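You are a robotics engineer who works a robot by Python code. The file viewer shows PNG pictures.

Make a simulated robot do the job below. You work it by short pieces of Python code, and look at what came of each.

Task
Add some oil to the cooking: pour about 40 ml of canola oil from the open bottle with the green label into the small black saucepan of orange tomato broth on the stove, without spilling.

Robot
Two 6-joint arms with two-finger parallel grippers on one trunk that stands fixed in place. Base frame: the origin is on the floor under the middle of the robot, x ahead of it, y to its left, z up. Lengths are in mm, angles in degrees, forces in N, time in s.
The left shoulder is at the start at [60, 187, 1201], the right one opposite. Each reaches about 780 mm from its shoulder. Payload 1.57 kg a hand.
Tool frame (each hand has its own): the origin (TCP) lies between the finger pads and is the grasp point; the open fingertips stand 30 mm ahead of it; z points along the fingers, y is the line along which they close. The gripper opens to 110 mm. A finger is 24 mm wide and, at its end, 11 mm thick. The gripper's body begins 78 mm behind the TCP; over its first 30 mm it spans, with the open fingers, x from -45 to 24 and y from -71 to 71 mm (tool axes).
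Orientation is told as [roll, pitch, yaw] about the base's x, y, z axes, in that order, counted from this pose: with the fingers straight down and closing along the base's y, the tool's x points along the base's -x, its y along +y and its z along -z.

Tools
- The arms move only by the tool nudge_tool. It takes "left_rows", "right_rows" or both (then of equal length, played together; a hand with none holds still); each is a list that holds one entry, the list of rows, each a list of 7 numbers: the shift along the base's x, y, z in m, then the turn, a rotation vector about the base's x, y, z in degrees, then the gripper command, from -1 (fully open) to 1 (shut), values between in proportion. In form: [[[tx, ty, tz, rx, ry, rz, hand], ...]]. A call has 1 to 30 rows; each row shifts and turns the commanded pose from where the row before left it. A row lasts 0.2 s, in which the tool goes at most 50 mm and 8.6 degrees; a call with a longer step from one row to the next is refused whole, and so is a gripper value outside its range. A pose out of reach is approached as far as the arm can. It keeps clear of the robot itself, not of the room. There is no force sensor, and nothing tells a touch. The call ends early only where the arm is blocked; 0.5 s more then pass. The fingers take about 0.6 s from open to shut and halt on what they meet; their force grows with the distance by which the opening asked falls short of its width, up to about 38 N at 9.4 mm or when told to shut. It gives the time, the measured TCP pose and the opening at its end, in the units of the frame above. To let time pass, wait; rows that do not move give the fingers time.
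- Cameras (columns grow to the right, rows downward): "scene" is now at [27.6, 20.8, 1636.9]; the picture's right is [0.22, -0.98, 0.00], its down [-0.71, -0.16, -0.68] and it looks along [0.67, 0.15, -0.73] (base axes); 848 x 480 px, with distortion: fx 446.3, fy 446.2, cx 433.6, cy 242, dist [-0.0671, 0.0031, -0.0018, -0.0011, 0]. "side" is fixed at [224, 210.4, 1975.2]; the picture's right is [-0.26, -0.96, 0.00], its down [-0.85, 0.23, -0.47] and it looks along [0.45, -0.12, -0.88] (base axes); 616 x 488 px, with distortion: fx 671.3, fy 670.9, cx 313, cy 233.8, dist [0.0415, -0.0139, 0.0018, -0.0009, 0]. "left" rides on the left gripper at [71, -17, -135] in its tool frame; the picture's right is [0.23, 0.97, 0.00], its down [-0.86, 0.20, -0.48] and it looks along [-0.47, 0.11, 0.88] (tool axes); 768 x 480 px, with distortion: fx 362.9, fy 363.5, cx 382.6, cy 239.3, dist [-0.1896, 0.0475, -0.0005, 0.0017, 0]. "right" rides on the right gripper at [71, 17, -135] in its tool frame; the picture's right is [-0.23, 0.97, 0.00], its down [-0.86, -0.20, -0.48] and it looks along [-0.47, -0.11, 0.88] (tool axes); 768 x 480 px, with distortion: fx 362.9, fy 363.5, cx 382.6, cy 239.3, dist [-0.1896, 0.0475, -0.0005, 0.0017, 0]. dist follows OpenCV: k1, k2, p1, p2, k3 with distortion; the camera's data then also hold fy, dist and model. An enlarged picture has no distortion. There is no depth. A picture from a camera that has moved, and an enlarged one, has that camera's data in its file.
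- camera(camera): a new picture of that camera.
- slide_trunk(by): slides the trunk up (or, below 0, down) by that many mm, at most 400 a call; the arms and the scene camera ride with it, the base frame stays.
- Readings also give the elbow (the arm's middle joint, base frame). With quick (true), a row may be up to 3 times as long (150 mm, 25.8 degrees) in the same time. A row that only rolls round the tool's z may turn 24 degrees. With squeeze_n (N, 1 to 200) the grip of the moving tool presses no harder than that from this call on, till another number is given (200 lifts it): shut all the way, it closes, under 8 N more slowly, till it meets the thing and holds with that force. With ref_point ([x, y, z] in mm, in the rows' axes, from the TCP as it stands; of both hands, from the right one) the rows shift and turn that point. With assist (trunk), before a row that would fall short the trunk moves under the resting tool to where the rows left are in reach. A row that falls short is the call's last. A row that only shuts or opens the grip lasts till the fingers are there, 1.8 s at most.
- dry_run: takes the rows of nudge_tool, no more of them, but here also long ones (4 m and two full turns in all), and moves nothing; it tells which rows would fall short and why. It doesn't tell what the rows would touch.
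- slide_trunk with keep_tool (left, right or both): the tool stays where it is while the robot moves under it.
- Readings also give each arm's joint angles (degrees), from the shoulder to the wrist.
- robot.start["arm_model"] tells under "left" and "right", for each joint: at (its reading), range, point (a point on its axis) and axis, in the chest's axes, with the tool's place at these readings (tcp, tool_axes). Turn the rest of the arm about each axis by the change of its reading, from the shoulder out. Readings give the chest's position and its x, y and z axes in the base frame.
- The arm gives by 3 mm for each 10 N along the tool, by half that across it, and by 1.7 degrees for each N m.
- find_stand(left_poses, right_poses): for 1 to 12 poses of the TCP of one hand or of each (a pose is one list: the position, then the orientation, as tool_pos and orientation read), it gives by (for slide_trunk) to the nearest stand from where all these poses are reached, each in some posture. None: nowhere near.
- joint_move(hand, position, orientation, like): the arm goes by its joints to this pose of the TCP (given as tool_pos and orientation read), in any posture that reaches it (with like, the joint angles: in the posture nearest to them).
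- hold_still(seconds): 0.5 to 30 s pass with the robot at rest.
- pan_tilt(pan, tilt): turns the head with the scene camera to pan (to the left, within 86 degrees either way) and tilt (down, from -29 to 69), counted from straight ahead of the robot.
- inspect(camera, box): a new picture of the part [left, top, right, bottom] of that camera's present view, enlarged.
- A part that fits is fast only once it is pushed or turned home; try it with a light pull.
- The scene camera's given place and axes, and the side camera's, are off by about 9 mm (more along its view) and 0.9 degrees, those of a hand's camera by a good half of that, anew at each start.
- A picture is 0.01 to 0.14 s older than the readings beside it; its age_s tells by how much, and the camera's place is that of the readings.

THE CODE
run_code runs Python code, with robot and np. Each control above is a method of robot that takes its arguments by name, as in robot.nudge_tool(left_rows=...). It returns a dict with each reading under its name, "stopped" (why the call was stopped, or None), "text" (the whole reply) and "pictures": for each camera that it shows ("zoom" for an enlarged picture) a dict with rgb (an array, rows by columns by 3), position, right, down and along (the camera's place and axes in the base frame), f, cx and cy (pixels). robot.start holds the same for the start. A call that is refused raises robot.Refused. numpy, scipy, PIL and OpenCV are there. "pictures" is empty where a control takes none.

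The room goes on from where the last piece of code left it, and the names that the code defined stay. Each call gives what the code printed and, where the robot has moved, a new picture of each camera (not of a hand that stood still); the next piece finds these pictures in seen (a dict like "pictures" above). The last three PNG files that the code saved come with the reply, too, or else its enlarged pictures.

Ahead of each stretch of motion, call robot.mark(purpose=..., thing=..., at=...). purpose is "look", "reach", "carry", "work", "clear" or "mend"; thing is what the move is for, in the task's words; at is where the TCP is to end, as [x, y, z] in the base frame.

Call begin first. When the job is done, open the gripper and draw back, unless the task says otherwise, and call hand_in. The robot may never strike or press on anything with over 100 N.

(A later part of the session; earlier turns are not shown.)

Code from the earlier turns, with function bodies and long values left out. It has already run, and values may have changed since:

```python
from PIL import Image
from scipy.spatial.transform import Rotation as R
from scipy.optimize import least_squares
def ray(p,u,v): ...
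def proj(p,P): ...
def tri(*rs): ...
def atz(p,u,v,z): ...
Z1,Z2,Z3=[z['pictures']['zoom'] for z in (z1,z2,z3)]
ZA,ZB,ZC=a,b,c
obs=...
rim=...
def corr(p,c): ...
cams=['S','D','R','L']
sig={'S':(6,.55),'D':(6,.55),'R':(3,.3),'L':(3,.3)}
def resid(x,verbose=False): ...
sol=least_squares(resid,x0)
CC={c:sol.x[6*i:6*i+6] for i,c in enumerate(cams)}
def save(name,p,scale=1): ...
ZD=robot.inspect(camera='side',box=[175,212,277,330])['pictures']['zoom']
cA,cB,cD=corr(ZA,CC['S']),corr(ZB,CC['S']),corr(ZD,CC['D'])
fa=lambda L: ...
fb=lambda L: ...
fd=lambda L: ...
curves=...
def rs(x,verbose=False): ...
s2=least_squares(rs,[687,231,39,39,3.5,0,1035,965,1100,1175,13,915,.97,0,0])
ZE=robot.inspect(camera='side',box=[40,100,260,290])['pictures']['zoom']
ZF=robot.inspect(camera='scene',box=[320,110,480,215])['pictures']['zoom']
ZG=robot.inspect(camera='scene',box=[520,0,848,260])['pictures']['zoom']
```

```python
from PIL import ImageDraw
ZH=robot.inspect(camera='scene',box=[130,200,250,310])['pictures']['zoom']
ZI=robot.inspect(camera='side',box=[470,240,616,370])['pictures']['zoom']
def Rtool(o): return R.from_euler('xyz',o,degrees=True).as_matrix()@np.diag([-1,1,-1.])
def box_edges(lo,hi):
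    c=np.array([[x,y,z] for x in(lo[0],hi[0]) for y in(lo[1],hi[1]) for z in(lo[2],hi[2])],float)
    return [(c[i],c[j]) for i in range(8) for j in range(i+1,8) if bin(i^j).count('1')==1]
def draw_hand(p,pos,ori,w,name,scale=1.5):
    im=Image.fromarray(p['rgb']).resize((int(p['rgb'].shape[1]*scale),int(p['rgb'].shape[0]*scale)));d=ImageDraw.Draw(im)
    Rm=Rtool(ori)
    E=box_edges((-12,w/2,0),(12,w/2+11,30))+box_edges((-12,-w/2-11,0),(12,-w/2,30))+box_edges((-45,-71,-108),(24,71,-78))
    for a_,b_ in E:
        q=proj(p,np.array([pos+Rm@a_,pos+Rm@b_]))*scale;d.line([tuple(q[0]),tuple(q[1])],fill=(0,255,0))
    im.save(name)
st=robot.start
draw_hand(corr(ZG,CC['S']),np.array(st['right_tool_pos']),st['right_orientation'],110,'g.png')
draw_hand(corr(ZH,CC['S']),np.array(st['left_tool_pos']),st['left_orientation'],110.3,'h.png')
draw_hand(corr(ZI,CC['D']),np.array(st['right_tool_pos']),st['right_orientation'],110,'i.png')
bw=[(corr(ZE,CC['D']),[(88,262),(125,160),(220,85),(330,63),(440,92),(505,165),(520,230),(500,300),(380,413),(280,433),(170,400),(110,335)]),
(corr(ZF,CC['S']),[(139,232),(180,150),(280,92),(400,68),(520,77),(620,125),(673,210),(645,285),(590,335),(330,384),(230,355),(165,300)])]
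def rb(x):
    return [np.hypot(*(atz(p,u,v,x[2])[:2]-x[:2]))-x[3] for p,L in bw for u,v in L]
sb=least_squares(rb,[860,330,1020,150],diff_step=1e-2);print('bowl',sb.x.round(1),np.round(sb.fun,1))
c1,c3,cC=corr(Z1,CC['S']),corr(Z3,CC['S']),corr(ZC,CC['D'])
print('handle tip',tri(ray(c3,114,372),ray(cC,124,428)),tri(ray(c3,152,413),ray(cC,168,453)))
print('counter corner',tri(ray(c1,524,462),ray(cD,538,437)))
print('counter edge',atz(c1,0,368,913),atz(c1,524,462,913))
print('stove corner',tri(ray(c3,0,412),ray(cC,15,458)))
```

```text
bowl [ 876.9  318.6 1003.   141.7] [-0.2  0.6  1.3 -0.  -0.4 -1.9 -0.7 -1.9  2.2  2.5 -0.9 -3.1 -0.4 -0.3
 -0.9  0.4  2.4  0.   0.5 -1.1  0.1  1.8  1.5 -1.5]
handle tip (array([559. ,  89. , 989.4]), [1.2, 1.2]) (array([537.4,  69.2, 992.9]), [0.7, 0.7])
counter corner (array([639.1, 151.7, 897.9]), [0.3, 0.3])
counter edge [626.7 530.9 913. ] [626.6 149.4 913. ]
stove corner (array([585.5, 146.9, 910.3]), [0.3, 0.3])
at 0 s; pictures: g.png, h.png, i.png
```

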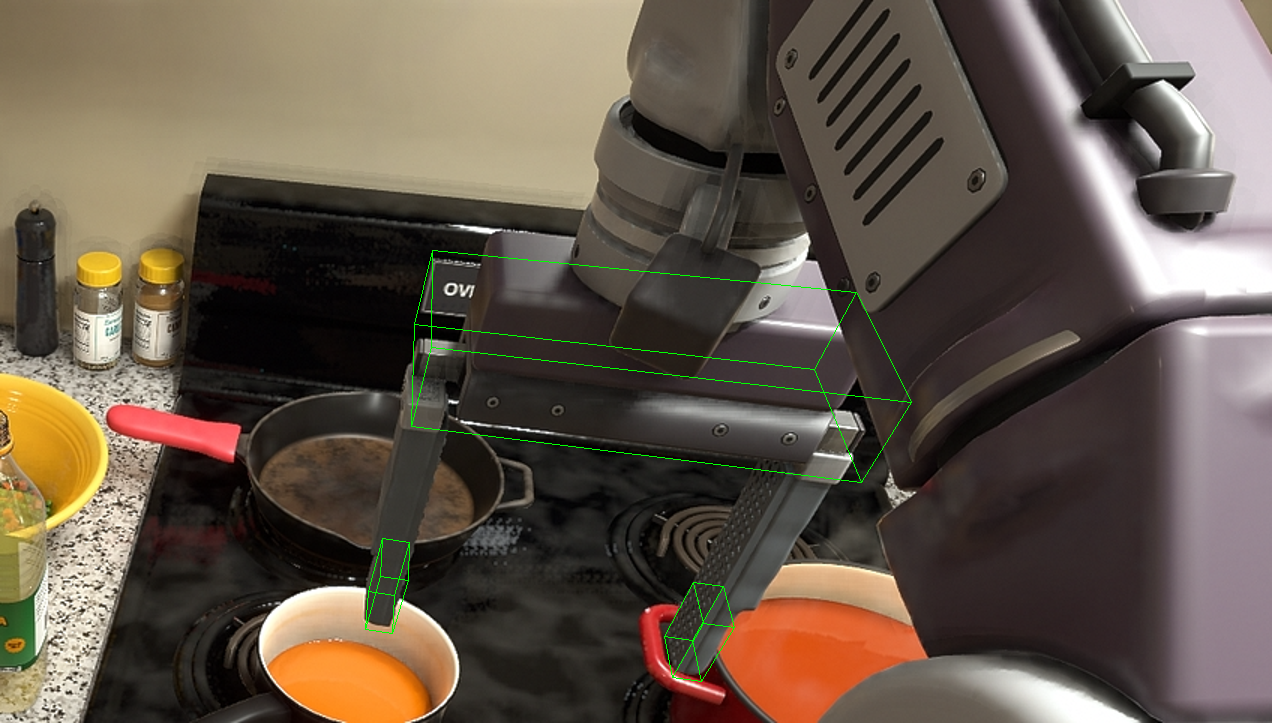

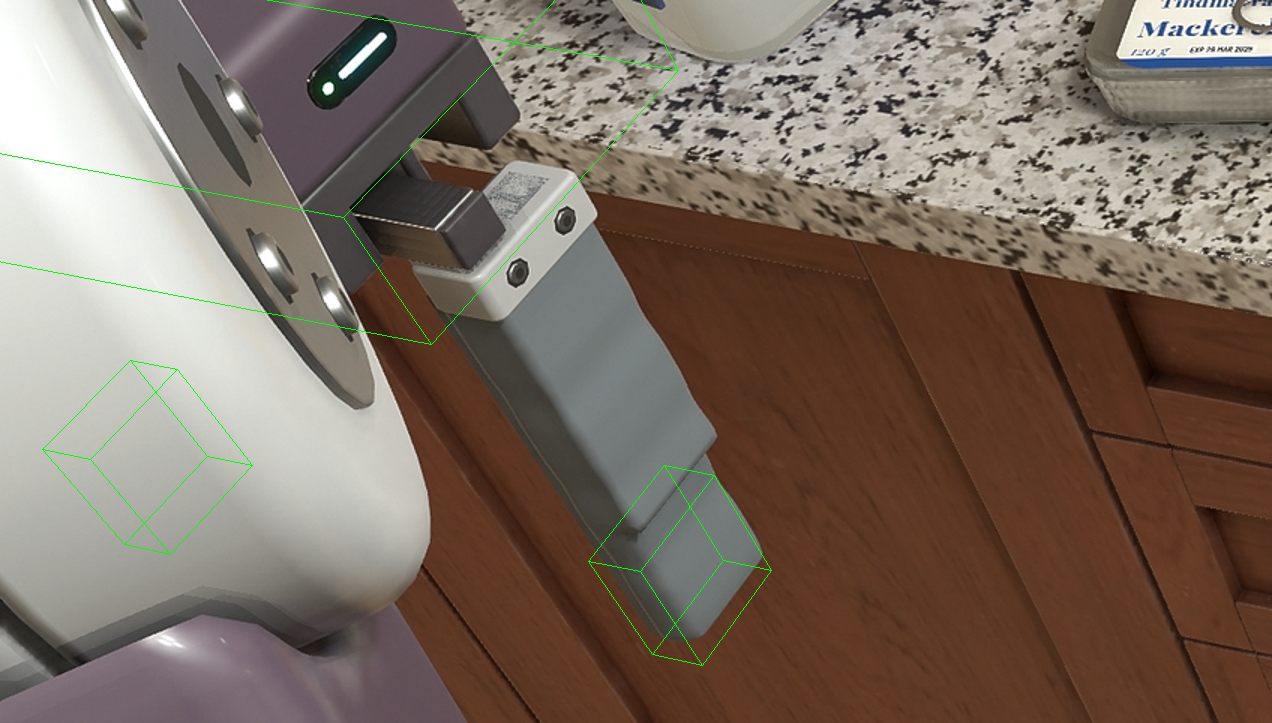

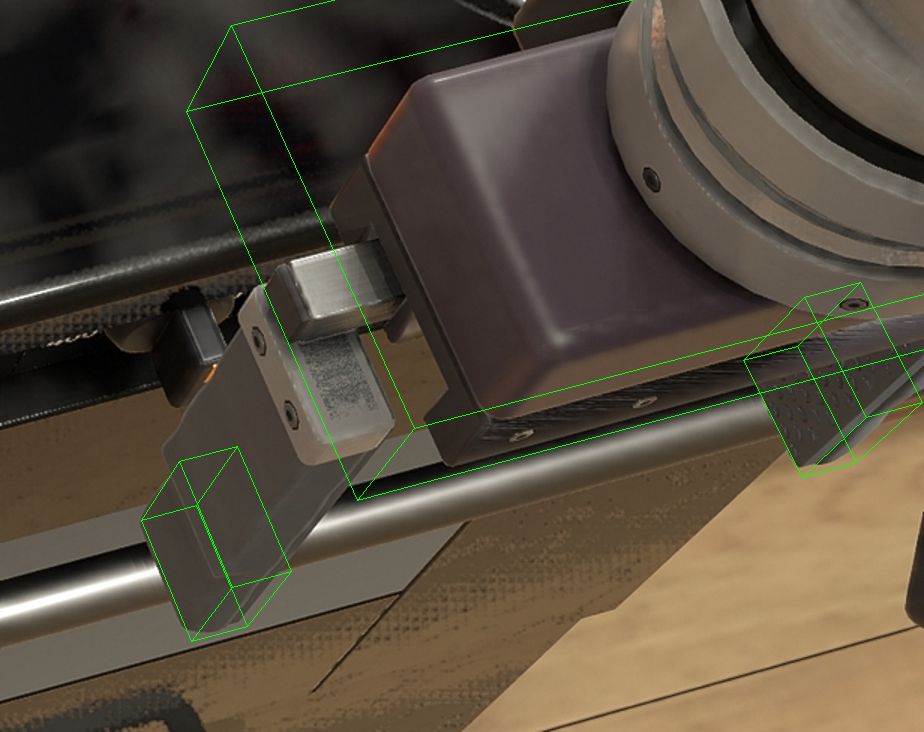

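```python
AM=robot.start['arm_model']['left']
chestP=np.array(st['chest position']);chestA=np.array(st['chest axes']).T
def fk(q):
    T=np.eye(4);pts=[]
    for i in range(7):
        p=np.array(AM['point'][i]);pts.append(chestP+chestA@(T[:3,:3]@p+T[:3,3]))
        ax=np.array(AM['axis'][i])
        if np.linalg.norm(ax)<.5:continue
        Rm=R.from_rotvec(ax/np.linalg.norm(ax)*np.radians(q[i]-AM['at'][i])).as_matrix()
        Ti=np.eye(4);Ti[:3,:3]=Rm;Ti[:3,3]=p-Rm@p;T=T@Ti
    return chestP+chestA@(T[:3,:3]@np.array(AM['tcp'])+T[:3,3]),chestA@T[:3,:3]@np.array(AM['tool_axes']).T,pts
def ik(P,Rm,q0):
    def f(x):
        q=np.r_[x[:2],0,x[2:]];p,r,_=fk(q)
        return np.r_[p-P,200*R.from_matrix(r@Rm.T).as_rotvec()]
    s=least_squares(f,np.r_[q0[:2],q0[3:]]);return np.r_[s.x[:2],0,s.x[2:]],np.linalg.norm(s.fun)
Rx=lambda a:R.from_euler('x',a,degrees=True).as_matrix()
Ry=lambda a:R.from_euler('y',a,degrees=True).as_matrix()
Rz=lambda a:R.from_euler('z',a,degrees=True).as_matrix()
D0=np.diag([-1,1,-1.])
def Rg(pitch,yaw=0):return Rz(yaw)@Ry(-(90-pitch))@D0
q=np.array(st['left_joint angles'])
for P,pt in(([450,300,1130],55),([540,229,1075],36),([575,229,1055],30),([585,229,1050],27),([630,229,1030],23),([684,229,1010],20),([684,229,1010],22),([684,229,1070],20)):
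    q,e=ik(np.array(P),Rg(pt),q);print(P,pt,q.round(0),round(e,2))
# bottle model in its own frame (origin: base centre)
HB=267.
prof_z=np.array([0,8,190,200,212,225,238,245,267]);prof_r=np.array([36,41,41,39,33,24,15,17,14]);prof_n=np.array([3.1,3.1,3.1,3,2.7,2.3,2,2,2])
def bpts():
    out=[]
    for z in np.arange(0,HB+.1,267/40):
        r=np.interp(z,prof_z,prof_r);n=np.interp(z,prof_z,prof_n)
        for t in np.radians(np.arange(0,360,15)):
            k=r/(abs(np.cos(t))**n+abs(np.sin(t))**n)**(1/n);out.append([k*np.cos(t),k*np.sin(t),z])
    return np.array(out)
BP=bpts()
def gridbox(lo,hi,s=10):
    return np.array(np.meshgrid(*[np.linspace(a,b,max(2,int((b-a)/s)+1)) for a,b in zip(lo,hi)])).reshape(3,-1).T
GP=np.vstack([gridbox((-14,41,-78),(14,58,30)),gridbox((-14,-58,-78),(14,-41,30)),gridbox((-45,-60,-125),(24,60,-78)),gridbox((-42,-42,-280),(42,42,-125)),gridbox((40,-40,-170),(95,5,-120))])
def segd(P,a,b):
    a,b=np.array(a,float),np.array(b,float);t=np.clip((P-a)@(b-a)/((b-a)@(b-a)),0,1);return np.linalg.norm(P-a-t[:,None]*(b-a),axis=1)
def cyl(P,c,r,ztop):
    dr=np.hypot(P[:,0]-c[0],P[:,1]-c[1])-r;dz=P[:,2]-ztop
    return np.where((dr>0)&(dz>0),np.hypot(dr,dz),np.maximum(dr,dz))
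def clear(P):
    return dict(pan=cyl(P,(697,-65),80,1000).min().round(0),handle=(segd(P,(640,-12,992),(550,77,995))-17).min().round(0),bowl=cyl(P,(877,319),143,1005).min().round(0),top=(P[P[:,0]>570,2].min()-928).round(0))
GH=100.;PITCH=20
def pourpose(L,theta,az,psi,Rgr=None,g=None):
    Rb=Rz(az)@Rx(theta)@Rz(psi)
    lip=Rz(-psi)@np.array([0,-13.5,HB])
    O=np.array(L)-Rb@lip
    return O+Rb@(np.array([0,0,GH]) if g is None else g),Rb@(Rg(PITCH) if Rgr is None else Rgr),O,Rb
for az in(0,5):
  for psi in(-20,-30,-40):
    for Lz in (1052,):
        P,Rm,O,Rb=pourpose([697,-45,Lz],76,az,psi)
        q,e=ik(P,Rm,np.array([0,40,0,70,0,0,-70.]))
        print(az,psi,P.round(0),q.round(0),round(e,1),'\n   bottle',clear(BP@Rb.T+O),'\n   hand',clear(GP@Rm.T+P),np.round(fk(q)[2][3]),np.round(fk(q)[2][5]))
```

```text
[450, 300, 1130] 55 [ 24.   8.   0. 126.  46.  19. -65.] 0.0
[540, 229, 1075] 36 [   8.   28.    0.  131.  167.   32. -174.] 0.0
[575, 229, 1055] 30 [   8.   38.    0.  125.  170.   43. -177.] 0.0
[585, 229, 1050] 27 [   8.   41.    0.  124.  171.   48. -177.] 0.0
[630, 229, 1030] 23 [   7.   51.    0.  112.  172.   50. -177.] 0.0
[684, 229, 1010] 20 [   6.   61.    0.   95.  172.   46. -177.] 0.0
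[684, 229, 1010] 22 [   6.   60.    0.   95.  172.   43. -176.] 0.0
[684, 229, 1070] 20 [   6.   51.    0.   99.  171.   40. -175.] 0.0
0 -20 [ 697.  120. 1025.] [ -17.   62.    0.   82.   52.  -40. -113.] 0.0 
   bottle {'pan': np.float64(7.0), 'handle': np.float64(31.0), 'bowl': np.float64(30.0), 'top': np.float64(32.0)} 
   hand {'pan': np.float64(53.0), 'handle': np.float64(6.0), 'bowl': np.float64(90.0), 'top': np.float64(30.0)} [ 316.  109. 1305.] [ 482.   59. 1121.]
0 -30 [ 697.  120. 1025.] [ -15.   59.    0.   79.   67.  -27. -133.] 0.0 
   bottle {'pan': np.float64(6.0), 'handle': np.float64(33.0), 'bowl': np.float64(30.0), 'top': np.float64(31.0)} 
   hand {'pan': np.float64(61.0), 'handle': np.float64(19.0), 'bowl': np.float64(85.0), 'top': np.float64(31.0)} [ 313.  118. 1320.] [ 499.   67. 1156.]
0 -40 [ 697.  120. 1025.] [ -14.   58.    0.   71.  105.  -21. -176.] 0.0 
   bottle {'pan': np.float64(5.0), 'handle': np.float64(34.0), 'bowl': np.float64(29.0), 'top': np.float64(30.0)} 
   hand {'pan': np.float64(71.0), 'handle': np.float64(31.0), 'bowl': np.float64(79.0), 'top': np.float64(33.0)} [ 313.  126. 1322.] [ 522.   75. 1187.]
5 -20 [ 683.  120. 1025.] [ -20.   62.    0.   83.   60.  -44. -116.] 0.0 
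   bottle {'pan': np.float64(7.0), 'handle': np.float64(27.0), 'bowl': np.float64(47.0), 'top': np.float64(32.0)} 
   hand {'pan': np.float64(52.0), 'handle': np.float64(2.0), 'bowl': np.float64(99.0), 'top': np.float64(30.0)} [ 312.   97. 1307.] [ 474.   40. 1121.]
5 -30 [ 683.  120. 1025.] [ -18.   58.    0.   80.   74.  -32. -135.] 0.0 
   bottle {'pan': np.float64(6.0), 'handle': np.float64(28.0), 'bowl': np.float64(47.0), 'top': np.float64(31.0)} 
   hand {'pan': np.float64(60.0), 'handle': np.float64(13.0), 'bowl': np.float64(93.0), 'top': np.float64(31.0)} [ 308.  108. 1322.] [ 490.   50. 1156.]
5 -40 [ 683.  120. 1025.] [ -16.   57.    0.   74.  104.  -26. -169.] 0.0 
   bottle {'pan': np.float64(5.0), 'handle': np.float64(29.0), 'bowl': np.float64(46.0), 'top': np.float64(30.0)} 
   hand {'pan': np.float64(70.0), 'handle': np.float64(25.0), 'bowl': np.float64(86.0), 'top': np.float64(33.0)} [ 309.  117. 1327.] [ 512.   60. 1187.]
at 0 s; pictures: none, as the robot has not moved
```

```python
def mkrows(P0,R0,poses,grip):
    rows=[];Pp,Rp=np.array(P0,float),R0
    for i,(P,Rm) in enumerate(poses):
        g=grip[i] if hasattr(grip,'__len__') else grip
        rows.append([float(v) for v in (np.array(P)-Pp)/1000]+[float(v) for v in R.from_matrix(Rm@Rp.T).as_rotvec(degrees=True)]+[float(g)])
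        Pp,Rp=np.array(P,float),Rm
    return rows
def rowmax(rows):
    a=np.array(rows);return round(np.linalg.norm(a[:,:3],axis=1).max()*1000,1),round(np.linalg.norm(a[:,3:6],axis=1).max(),1)
def ease(n,k=.25):
    t=(np.arange(n)+.5)/n;v=np.minimum(1,np.minimum(t,1-t)/k);v=np.sin(v*np.pi/2);return np.cumsum(v)/v.sum()
def ori(Rm):return R.from_matrix(Rm@D0).as_euler('xyz',degrees=True)
q0=np.array(st['left_joint angles'])
Ppre=np.array([578,229,1055.]);Rpre=Rg(31)
qpre,e=ik(Ppre,Rpre,np.array([8,38,0,125,-10,-43,3.]));print(qpre.round(1),e)
poses=[]
for s in ease(16):
    qq=q0+(qpre-q0)*s
    qq[4]=q0[4]+(qpre[4]-q0[4])*s**3
    p,r,pts=fk(qq);poses.append((p,r));print(p.round(0),ori(r).round(0),qq.round(0))
Pc,Rc=np.array(st['left_tool_pos']),Rtool(st['left_orientation'])
rowsA=mkrows(Pc,Rc,poses,-1);print(rowmax(rowsA))
r=robot.dry_run(left_rows=[rowsA]);print(r['text'])
```

```text
[  7.7  37.4   0.  123.8 -10.2 -40.4   3.8] 1.585533767710987e-11
[ 293.  458. 1215.] [ 1. -1.  0.] [ 49.  14.   0.  87.  -0.  79. -49.]
[ 311.  461. 1202.] [ 2. -2.  1.] [ 47.  15.   0.  88.  -0.  73. -47.]
[ 338.  463. 1183.] [ 5. -5.  1.] [ 45.  16.   0.  91.  -0.  66. -43.]
[ 370.  463. 1163.] [ 7. -9.  2.] [ 42.  18.   0.  94.  -0.  57. -39.]
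[ 401.  459. 1143.] [ 10. -13.   2.] [ 38.  20.   0.  96.  -0.  48. -35.]
[ 431.  450. 1126.] [ 11. -17.   2.] [ 35.  22.   0.  99.  -0.  38. -31.]
[ 459.  438. 1110.] [ 13. -22.   2.] [ 32.  24.   0. 102.  -1.  29. -27.]
[ 485.  423. 1096.] [ 14. -27.   1.] [ 29.  25.   0. 105.  -1.  20. -23.]
[ 508.  403. 1084.] [ 14. -31.   1.] [ 26.  27.   0. 108.  -2.  11. -19.]
[ 529.  380. 1074.] [ 14. -36.   0.] [ 22.  29.   0. 111.  -3.   2. -15.]
[ 547.  354. 1066.] [ 13. -42.  -1.] [ 19.  31.   0. 114.  -4.  -8. -11.]
[ 561.  323. 1061.] [ 11. -47.  -1.] [ 16.  33.   0. 116.  -5. -17.  -7.]
[ 571.  290. 1057.] [  8. -52.  -2.] [ 13.  35.   0. 119.  -7. -26.  -3.]
[ 576.  259. 1055.] [  5. -56.  -1.] [ 10.  36.   0. 122.  -9. -34.   1.]
[ 578.  237. 1055.] [  1. -58.  -0.] [  8.  37.   0. 123. -10. -39.   3.]
[ 578.  229. 1055.] [ -0. -59.   0.] [  8.  37.   0. 124. -10. -40.   4.]
(np.float64(37.7), np.float64(5.8))
every row is in reach
at 0 s; pictures: scene, side
```

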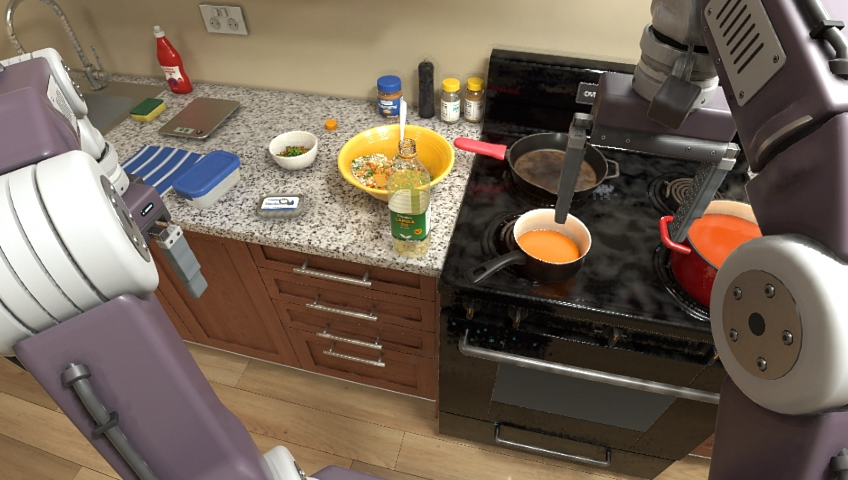

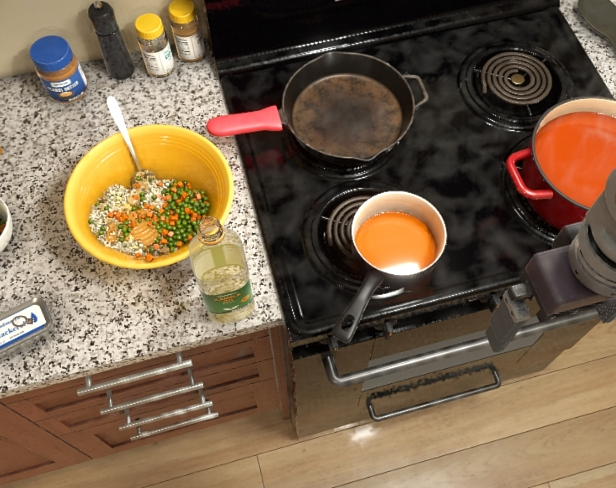

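```python
BOX={'side':[347,182,451,264],'scene':[482,200,623,280],'right':[378,245,506,325]}
base0={c:robot.inspect(camera=c,box=b)['pictures']['zoom'] for c,b in BOX.items()}
robot.mark(purpose='reach',thing='open canola oil bottle with the green label',at=[684,229,1008])
r=robot.nudge_tool(left_rows=[rowsA]);print(r['text'])
last=r
for c in BOX: save('base_'+c+'.png',base0[c])
```

```text
time_s: 4.2
left_tool_pos: [579.2, 229.0, 1056.8]
left_orientation: [0.4, -58.8, -0.3]
left_gripper_width: 110.3
left_joint angles: [7.6, 36.9, 0.0, 124.0, -9.8, -40.0, 3.5]
left_elbow: [258.3, 213.5, 1410.8]
right_tool_pos: [398.1, -90.7, 1341.9]
right_orientation: [-0.2, 0.1, 0.0]
right_gripper_width: 110.0
right_joint angles: [-16.0, 20.4, 0.0, 46.5, -0.1, 113.1, 16.0]
right_elbow: [186.6, -147.9, 1458.2]
left joints allow a turn about the tool's z of: [170.0, -170.0]
trunk travel left (down, up): [-729.0, 261.0]
chest position: [1.8, 0.7, 1201.1]
chest axes: [[1.0, 0.0, -0.0014], [0.0, 1.0, -0.0004], [0.0014, 0.0004, 1.0]]
head pan, tilt: [12.6, 46.8]
at 4 s; pictures: scene, left, side, base_side.png, base_scene.png, base_right.png
```

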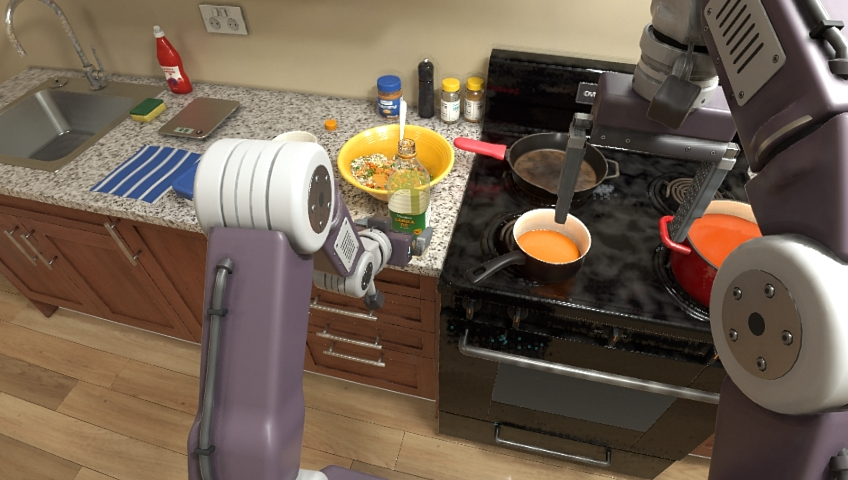

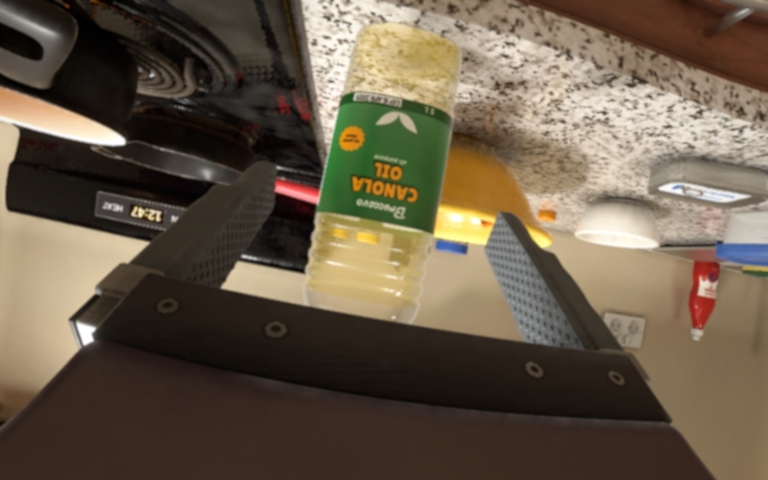

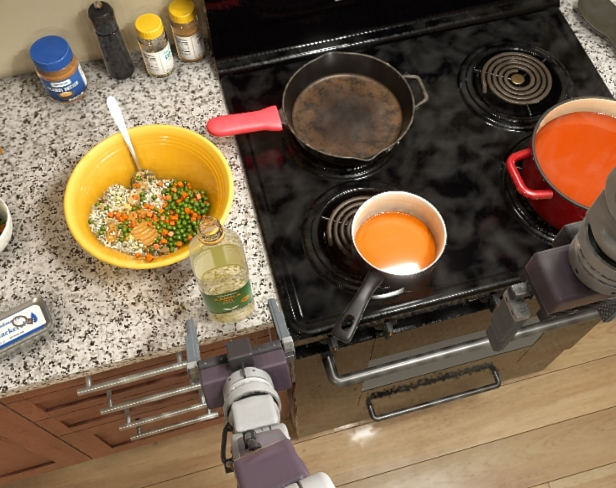

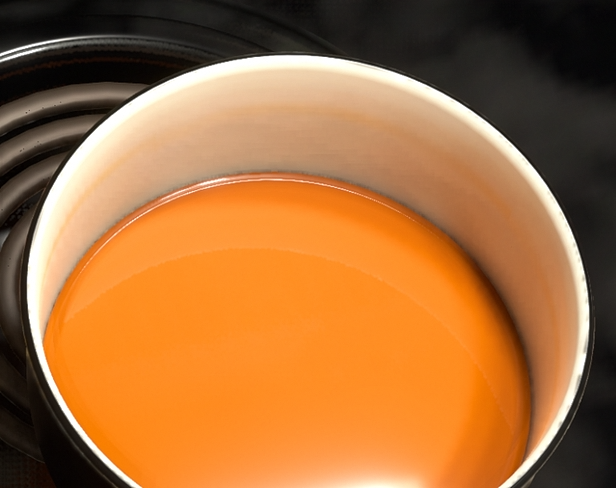

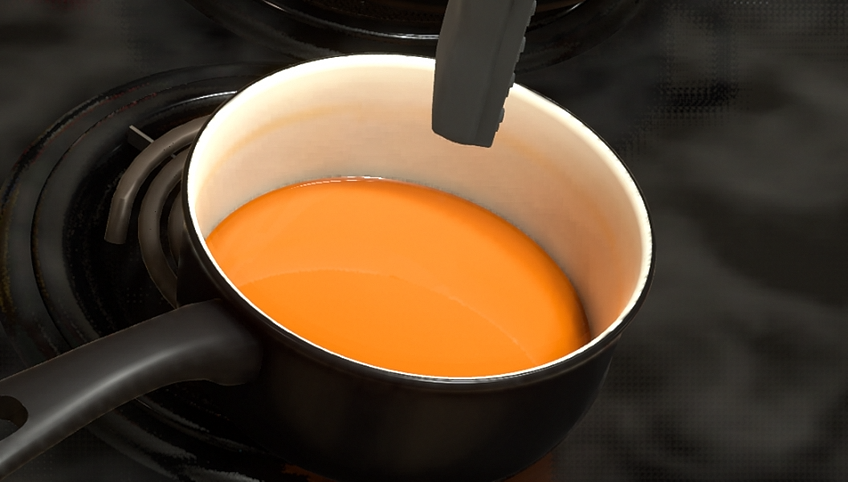

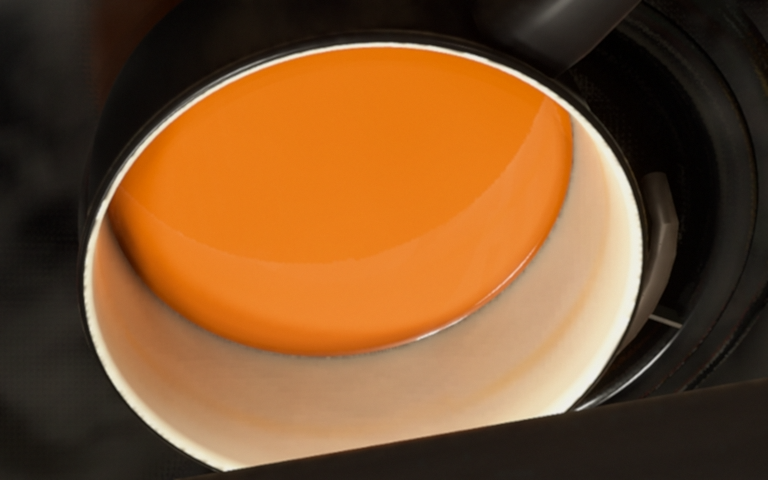

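```python
pre_state=last
ZP1=robot.inspect(camera='left',box=[270,10,500,180])['pictures']['zoom']
ZP2=robot.inspect(camera='left',box=[270,180,470,335])['pictures']['zoom']
ZP3=robot.inspect(camera='side',box=[160,230,330,420])['pictures']['zoom']
```

```text
at 4 s; pictures: 024_zoom.png, 025_zoom.png, 026_zoom.png
```

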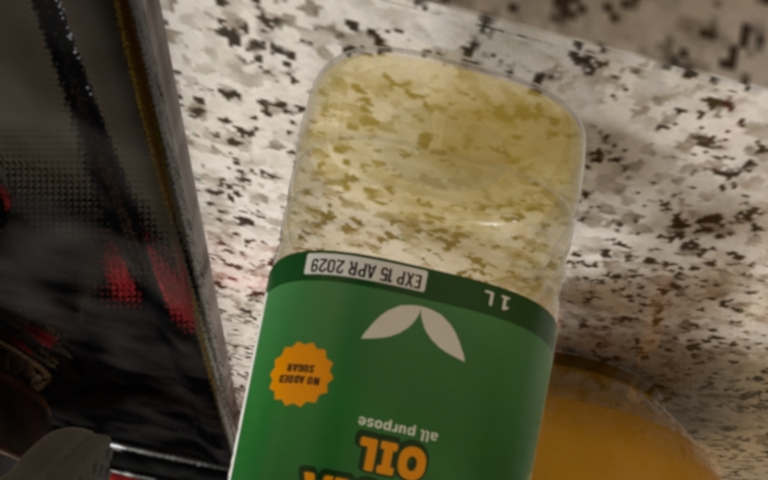

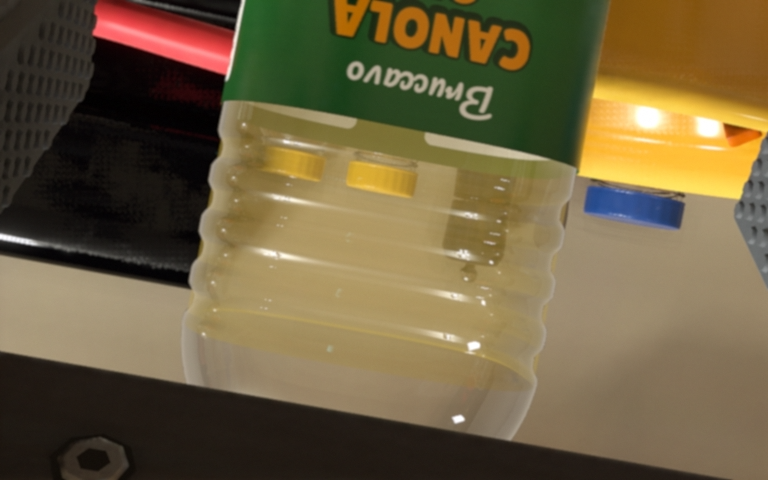

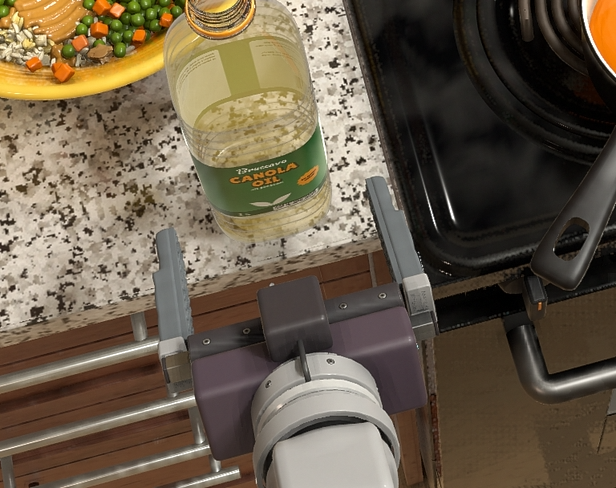

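```python
RL0=Rtool(st['left_orientation']);RL1=Rtool(pre_state['left_orientation'])
def corrL(p,c,Rt): return corr(p,np.r_[Rt@c[:3],Rt@c[3:]])
obs2={k:list(v) for k,v in obs.items()}
obs2['stick'].append(('L1',ZP1,301.5,373.5));obs2['leaf'].append(('L1',ZP1,420,306))
obs2['leafL']=[('S',ZB,230+291/2.2,642/2.2),('D',ZD,587/2,801/2),('L1',ZP1,465,361)]
obs2['leafR']=[('S',ZB,230+449/2.2,668/2.2),('D',ZD,719/2,768/2),('L1',ZP1,361,338)]
obs2['expR']=[('S',ZB,230+564/2.2,728/2.2),('D',ZD,805/2,754/2),('L1',ZP1,305,272)]
obs2['bru']=[('S',ZB,230+440/2.2,438/2.2),('D',ZD,697/2,667/2),('L1',ZP2,356,71)]
names2=list(obs2)
def cam(p,c,C):
    if c=='L':return corrL(p,C['L'],RL0)
    if c=='L1':return corrL(p,C['L'],RL1)
    return corr(p,C[c])
cv={k:[('D' if p is cD else 'S',ZD if p is cD else (ZA if p is cA else ZB),u,v) for p,u,v in L] for k,L in curves.items()}
cv['mouth']=[c for c in cv['mouth']]
# silhouettes of the label band in the hand camera, scene and side views
sil=[('L1',ZP1,267,292),('L1',ZP1,230,470),('L1',ZP1,556,325),('L1',ZP1,533,470),('L1',ZP2,223,98),('L1',ZP2,578,168),('L1',ZP2,242,5),('L1',ZP2,609,5),
('S',ZB,230+147/2.2,330/2.2),('S',ZB,230+175/2.2,620/2.2),('S',ZB,230+704/2.2,300/2.2),('S',ZB,230+704/2.2,520/2.2)]
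def sed(P,cx,cy,a,n,yaw):
    dx,dy=P[...,0]-cx,P[...,1]-cy;c_,s_=np.cos(np.radians(yaw)),np.sin(np.radians(yaw));X,Y=c_*dx+s_*dy,-s_*dx+c_*dy
    return np.hypot(X,Y)*(1-a/((abs(X)**n+abs(Y)**n)**(1/n)))
PL1=np.array(pre_state['left_tool_pos']);PR0=np.array(st['right_tool_pos']);RR0=Rtool(st['right_orientation']);PL0=np.array(st['left_tool_pos'])
fing=[('D',ZP3,166,230,PL1+RL1@np.array([-9,60,27])),('D',ZP3,376,179,PL1+RL1@np.array([-9,-60,27])),('S',Z3,529,148,PR0+RR0@np.array([9,60,28])),('S',ZH,683/1.5,637/1.5,PL0+RL0@np.array([9,-60,28]))]
def res2(x,verbose=False):
    C={c:x[6*i:6*i+6] for i,c in enumerate(cams)};r=[]
    for c in cams:r+=list(C[c][:3]/sig[c][0])+list(C[c][3:]/sig[c][1])
    cx,cy,cz,rr=x[24:28];bx,by,al,n,yaw,zt,zb,zo,ao,zm,rm,z0=x[28:40]
    for j,nm in enumerate(names2):
        P=x[40+3*j:43+3*j];ee=[]
        onb=nm in('stick','leaf','leafL','leafR','expR','bru')
        for c,p,u,v in obs2[nm]:
            o,d=ray(cam(p,c,C),u,v);e=np.cross(P-o,d);ee.append(round(np.linalg.norm(e),1));r+=list(e/(.5 if onb else 1.8))
        if onb:r.append(sed(P,bx,by,al,n,yaw)/.5);ee.append(round(r[-1]*.5,1))
        if verbose:print(nm,P.round(1),np.array(ee))
    for c,p,u,v,P in fing:
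        o,d=ray(cam(p,c,C),u,v);e=np.cross(P-o,d);r+=list(e/1.5)
        if verbose:print('fing',np.linalg.norm(e).round(1))
    for c,(p,pts) in rim.items():
        q=cam(p,c,C)
        for u,v in pts:
            o,d=ray(q,u,v);P=o+d*(cz-o[2])/d[2];r.append((np.hypot(P[0]-cx,P[1]-cy)-rr)/1.5)
    for k,z,a in(('ltop',zt,al),('lbot',zb,al),('oil',zo,ao),('mouth',zm,None),('base',z0,al-2)):
        ee=[]
        for c,p,u,v in cv[k]:
            o,d=ray(cam(p,c,C),u,v);P=o+d*(z-o[2])/d[2]
            ee.append(np.hypot(P[0]-bx,P[1]-by)-rm if a is None else sed(P,bx,by,a,n,yaw))
        if verbose:print(k,np.round(ee,1))
        r+=list(np.array(ee)/(2 if k=='base' else .8))
    ee=[]
    for c,p,u,v in sil:
        o,d=ray(cam(p,c,C),u,v);t0=(np.array([bx,by])-o[:2])@d[:2]/(d[:2]@d[:2]);t=t0+np.linspace(-50,50,201)
        ee.append(sed(o+t[:,None]*d,bx,by,al,n,yaw).min())
    if verbose:print('sil',np.round(ee,1))
    return np.r_[r,np.array(ee)/.4]
P0=[tri(*[ray(o[1],o[2],o[3]) for o in obs2[n]])[0] for n in names2]
x0=np.r_[sol.x[:18],np.zeros(6),sol.x[24:28],684,229,40,3.1,0,1040,965,1090,39,1178,14,912,np.ravel(P0)]
s3=least_squares(res2,x0);res2(s3.x,True)
print(s3.x[:24].reshape(4,6).round(2));print('rim',s3.x[24:28].round(1))
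print(dict(zip('bx by al n yaw zt zb zo ao zm rm z0'.split(),[float(v) for v in s3.x[28:40].round(2)])))
C2={c:s3.x[6*i:6*i+6] for i,c in enumerate(cams)}
```

```text
mouth [ 680.2  230.8 1178.6] [1.1 2.  1.8]
hole [ 559.2   63.3 1007.2] [0.3 0.2 0.5]
stick [642.1 204.  996.5] [ 0.5  0.6  0.4  0.1 -0.5]
leaf [638.  229.8 974.6] [0.2 0.7 0.6 0.1]
cap [1094.8  596.3  920.3] [0.8 0.8]
redtip [988.5 198.4 985.2] [0.8 0.8]
can [722.3 560.7 936.8] [1.3 0.9 0.5]
leafL [638.4 242.4 985.4] [0.  0.4 0.4 0. ]
leafR [638.5 216.6 985.7] [0.2 0.1 0.1 0.1]
expR [643.5 200.  970.6] [0.3 0.3 0.2 0.2]
bru [ 638.5  216.3 1035.3] [0.1 0.2 0.2 0.1]
fing 0.9
fing 1.7
fing 2.0
fing 1.2
ltop [-0.7 -1.1 -1.7 -1.3 -1.6 -1.  -0.1 -0.5 -0.3 -1.6 -1.9 -1.5 -0.8 -0.4
 -0.7  0.  -0.  -0.3  0.1  0.  -0.7 -0.4 -0.4 -0.6  0.7  0.3 -0.1 -1.
  0. ]
lbot [ 1.1  1.4  1.1  1.4  1.4  1.5  2.   1.   3.4  3.7  0.7  0.7  0.8  1.1
  1.1 -0.1 -0.2  0.   0.3  1.4  0.9  1.6]
oil [ 1.1  0.2  0.1  0.1  0.1 -0.2 -1.3 -0.2  0.2 -0.  -0.5  0.4]
mouth [ 0.2  0.2 -0.2 -0.   0.2  0.1 -0.8  0.1 -0.  -0.7 -0.3  0.1  0.3  0.2
  0.1  0.5]
base [ 0.5 -0.1  0.1 -0.   0.1 -0.   0.7  0.8 -0.2 -0.  -0.8 -0.5  0.1]
sil [-0.2  0.  -0.6  0.4 -0.1 -0.1 -0.2  0.2 -0.5 -0.4 -0.2 -0.5]
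[[-0.69  3.12  8.7   0.07 -0.12  0.9 ]
 [10.85  2.99 -1.63 -0.43  0.45  0.27]
 [-2.41  0.81  0.21  0.05  0.26  0.2 ]
 [ 0.41 -1.07 -3.71  0.17  0.13  0.48]]
rim [ 688.1  -62.5 1005.5   77.6]
{'bx': 679.06, 'by': 229.88, 'al': 40.93, 'n': 3.15, 'yaw': 0.1, 'zt': 1042.98, 'zb': 966.84, 'zo': 1091.2, 'ao': 38.48, 'zm': 1181.94, 'rm': 14.67, 'z0': 911.0}
at 4 s; pictures: none, as the robot has not moved
```

```python
cP2=corrL(ZP2,C2['L'],RL1)
for u,v,xx in((350,371,640.5),(350,319,717.5)):
    o,d=ray(cP2,u,v);print('oil edge',(o+d*(xx-o[0])/d[0]).round(1))
Pc,Rc=np.array(last['left_tool_pos']),Rtool(last['left_orientation'])
Pg=np.array([680,230,1008.]);Rgr=Rg(22)
poses=[(Pc+(Pg-Pc)*s,R.from_rotvec(R.from_matrix(Rgr@Rc.T).as_rotvec()*s).as_matrix()@Rc) for s in ease(8,.35)]
rows=mkrows(Pc,Rc,poses,-1);print(rowmax(rows))
d=robot.dry_run(left_rows=[rows]);print(d['text'])
assert 'every row is in reach' in d['text']
robot.mark(purpose='reach',thing='open canola oil bottle with the green label',at=[680,230,1008])
r=robot.nudge_tool(left_rows=[rows+[[0,0,0,0,0,0,-1],[0,0,0,0,0,0,1]]],squeeze_n=30);print(r['text']);last=r
```

```text
oil edge [ 640.5  226.8 1094.1]
oil edge [ 717.5  229.4 1090. ]
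(np.float64(18.6), np.float64(1.5))
every row is in reach
time_s: 7.6
left_tool_pos: [678.3, 229.7, 1008.6]
left_orientation: [-0.2, -68.2, 0.3]
left_gripper_width: 76.4
left_joint angles: [6.2, 59.5, 0.0, 97.3, -8.0, -45.3, 3.4]
left_elbow: [322.3, 215.2, 1319.0]
right_tool_pos: [398.0, -90.8, 1342.0]
right_orientation: [-0.2, 0.1, 0.0]
right_gripper_width: 110.0
right_joint angles: [-16.1, 20.3, 0.0, 46.6, -0.1, 113.1, 16.1]
right_elbow: [185.2, -148.9, 1458.8]
left joints allow a turn about the tool's z of: [170.0, -160.0]
trunk travel left (down, up): [-729.0, 261.0]
chest position: [2.0, 0.6, 1201.1]
chest axes: [[1.0, 0.0, -0.0016], [0.0, 1.0, -0.0003], [0.0016, 0.0003, 1.0]]
head pan, tilt: [12.6, 46.8]
at 8 s; pictures: scene, left, side
```

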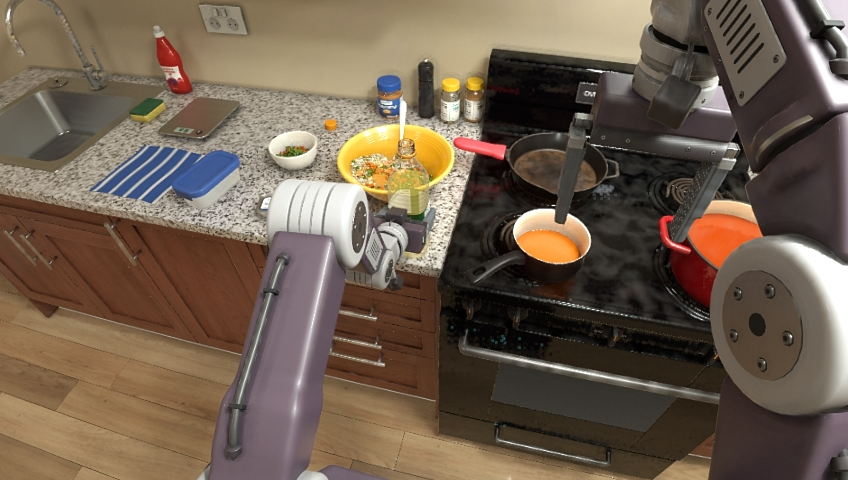

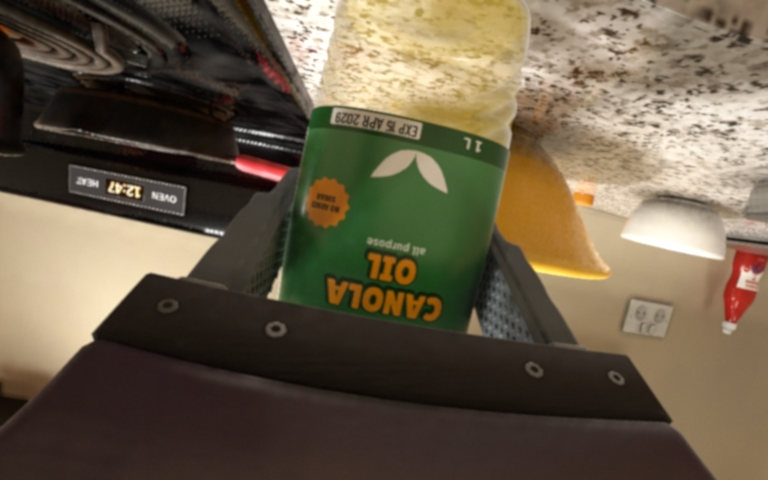

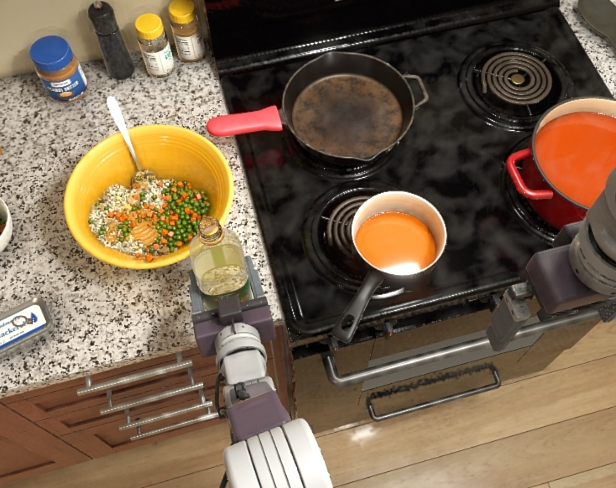

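```python
grasp_state=last
ZQ1=robot.inspect(camera='left',box=[230,60,580,340])['pictures']['zoom']
ZQ2=robot.inspect(camera='scene',box=[370,132,450,212])['pictures']['zoom']
ZQ3=robot.inspect(camera='side',box=[175,212,277,330])['pictures']['zoom']
save('q1.png',ZQ1,1.5);save('q2.png',{'rgb':ZQ2['rgb'][:,230:620]},2.2);save('q3.png',ZQ3,2)
```

```text
at 8 s; pictures: q1.png, q2.png, q3.png
```

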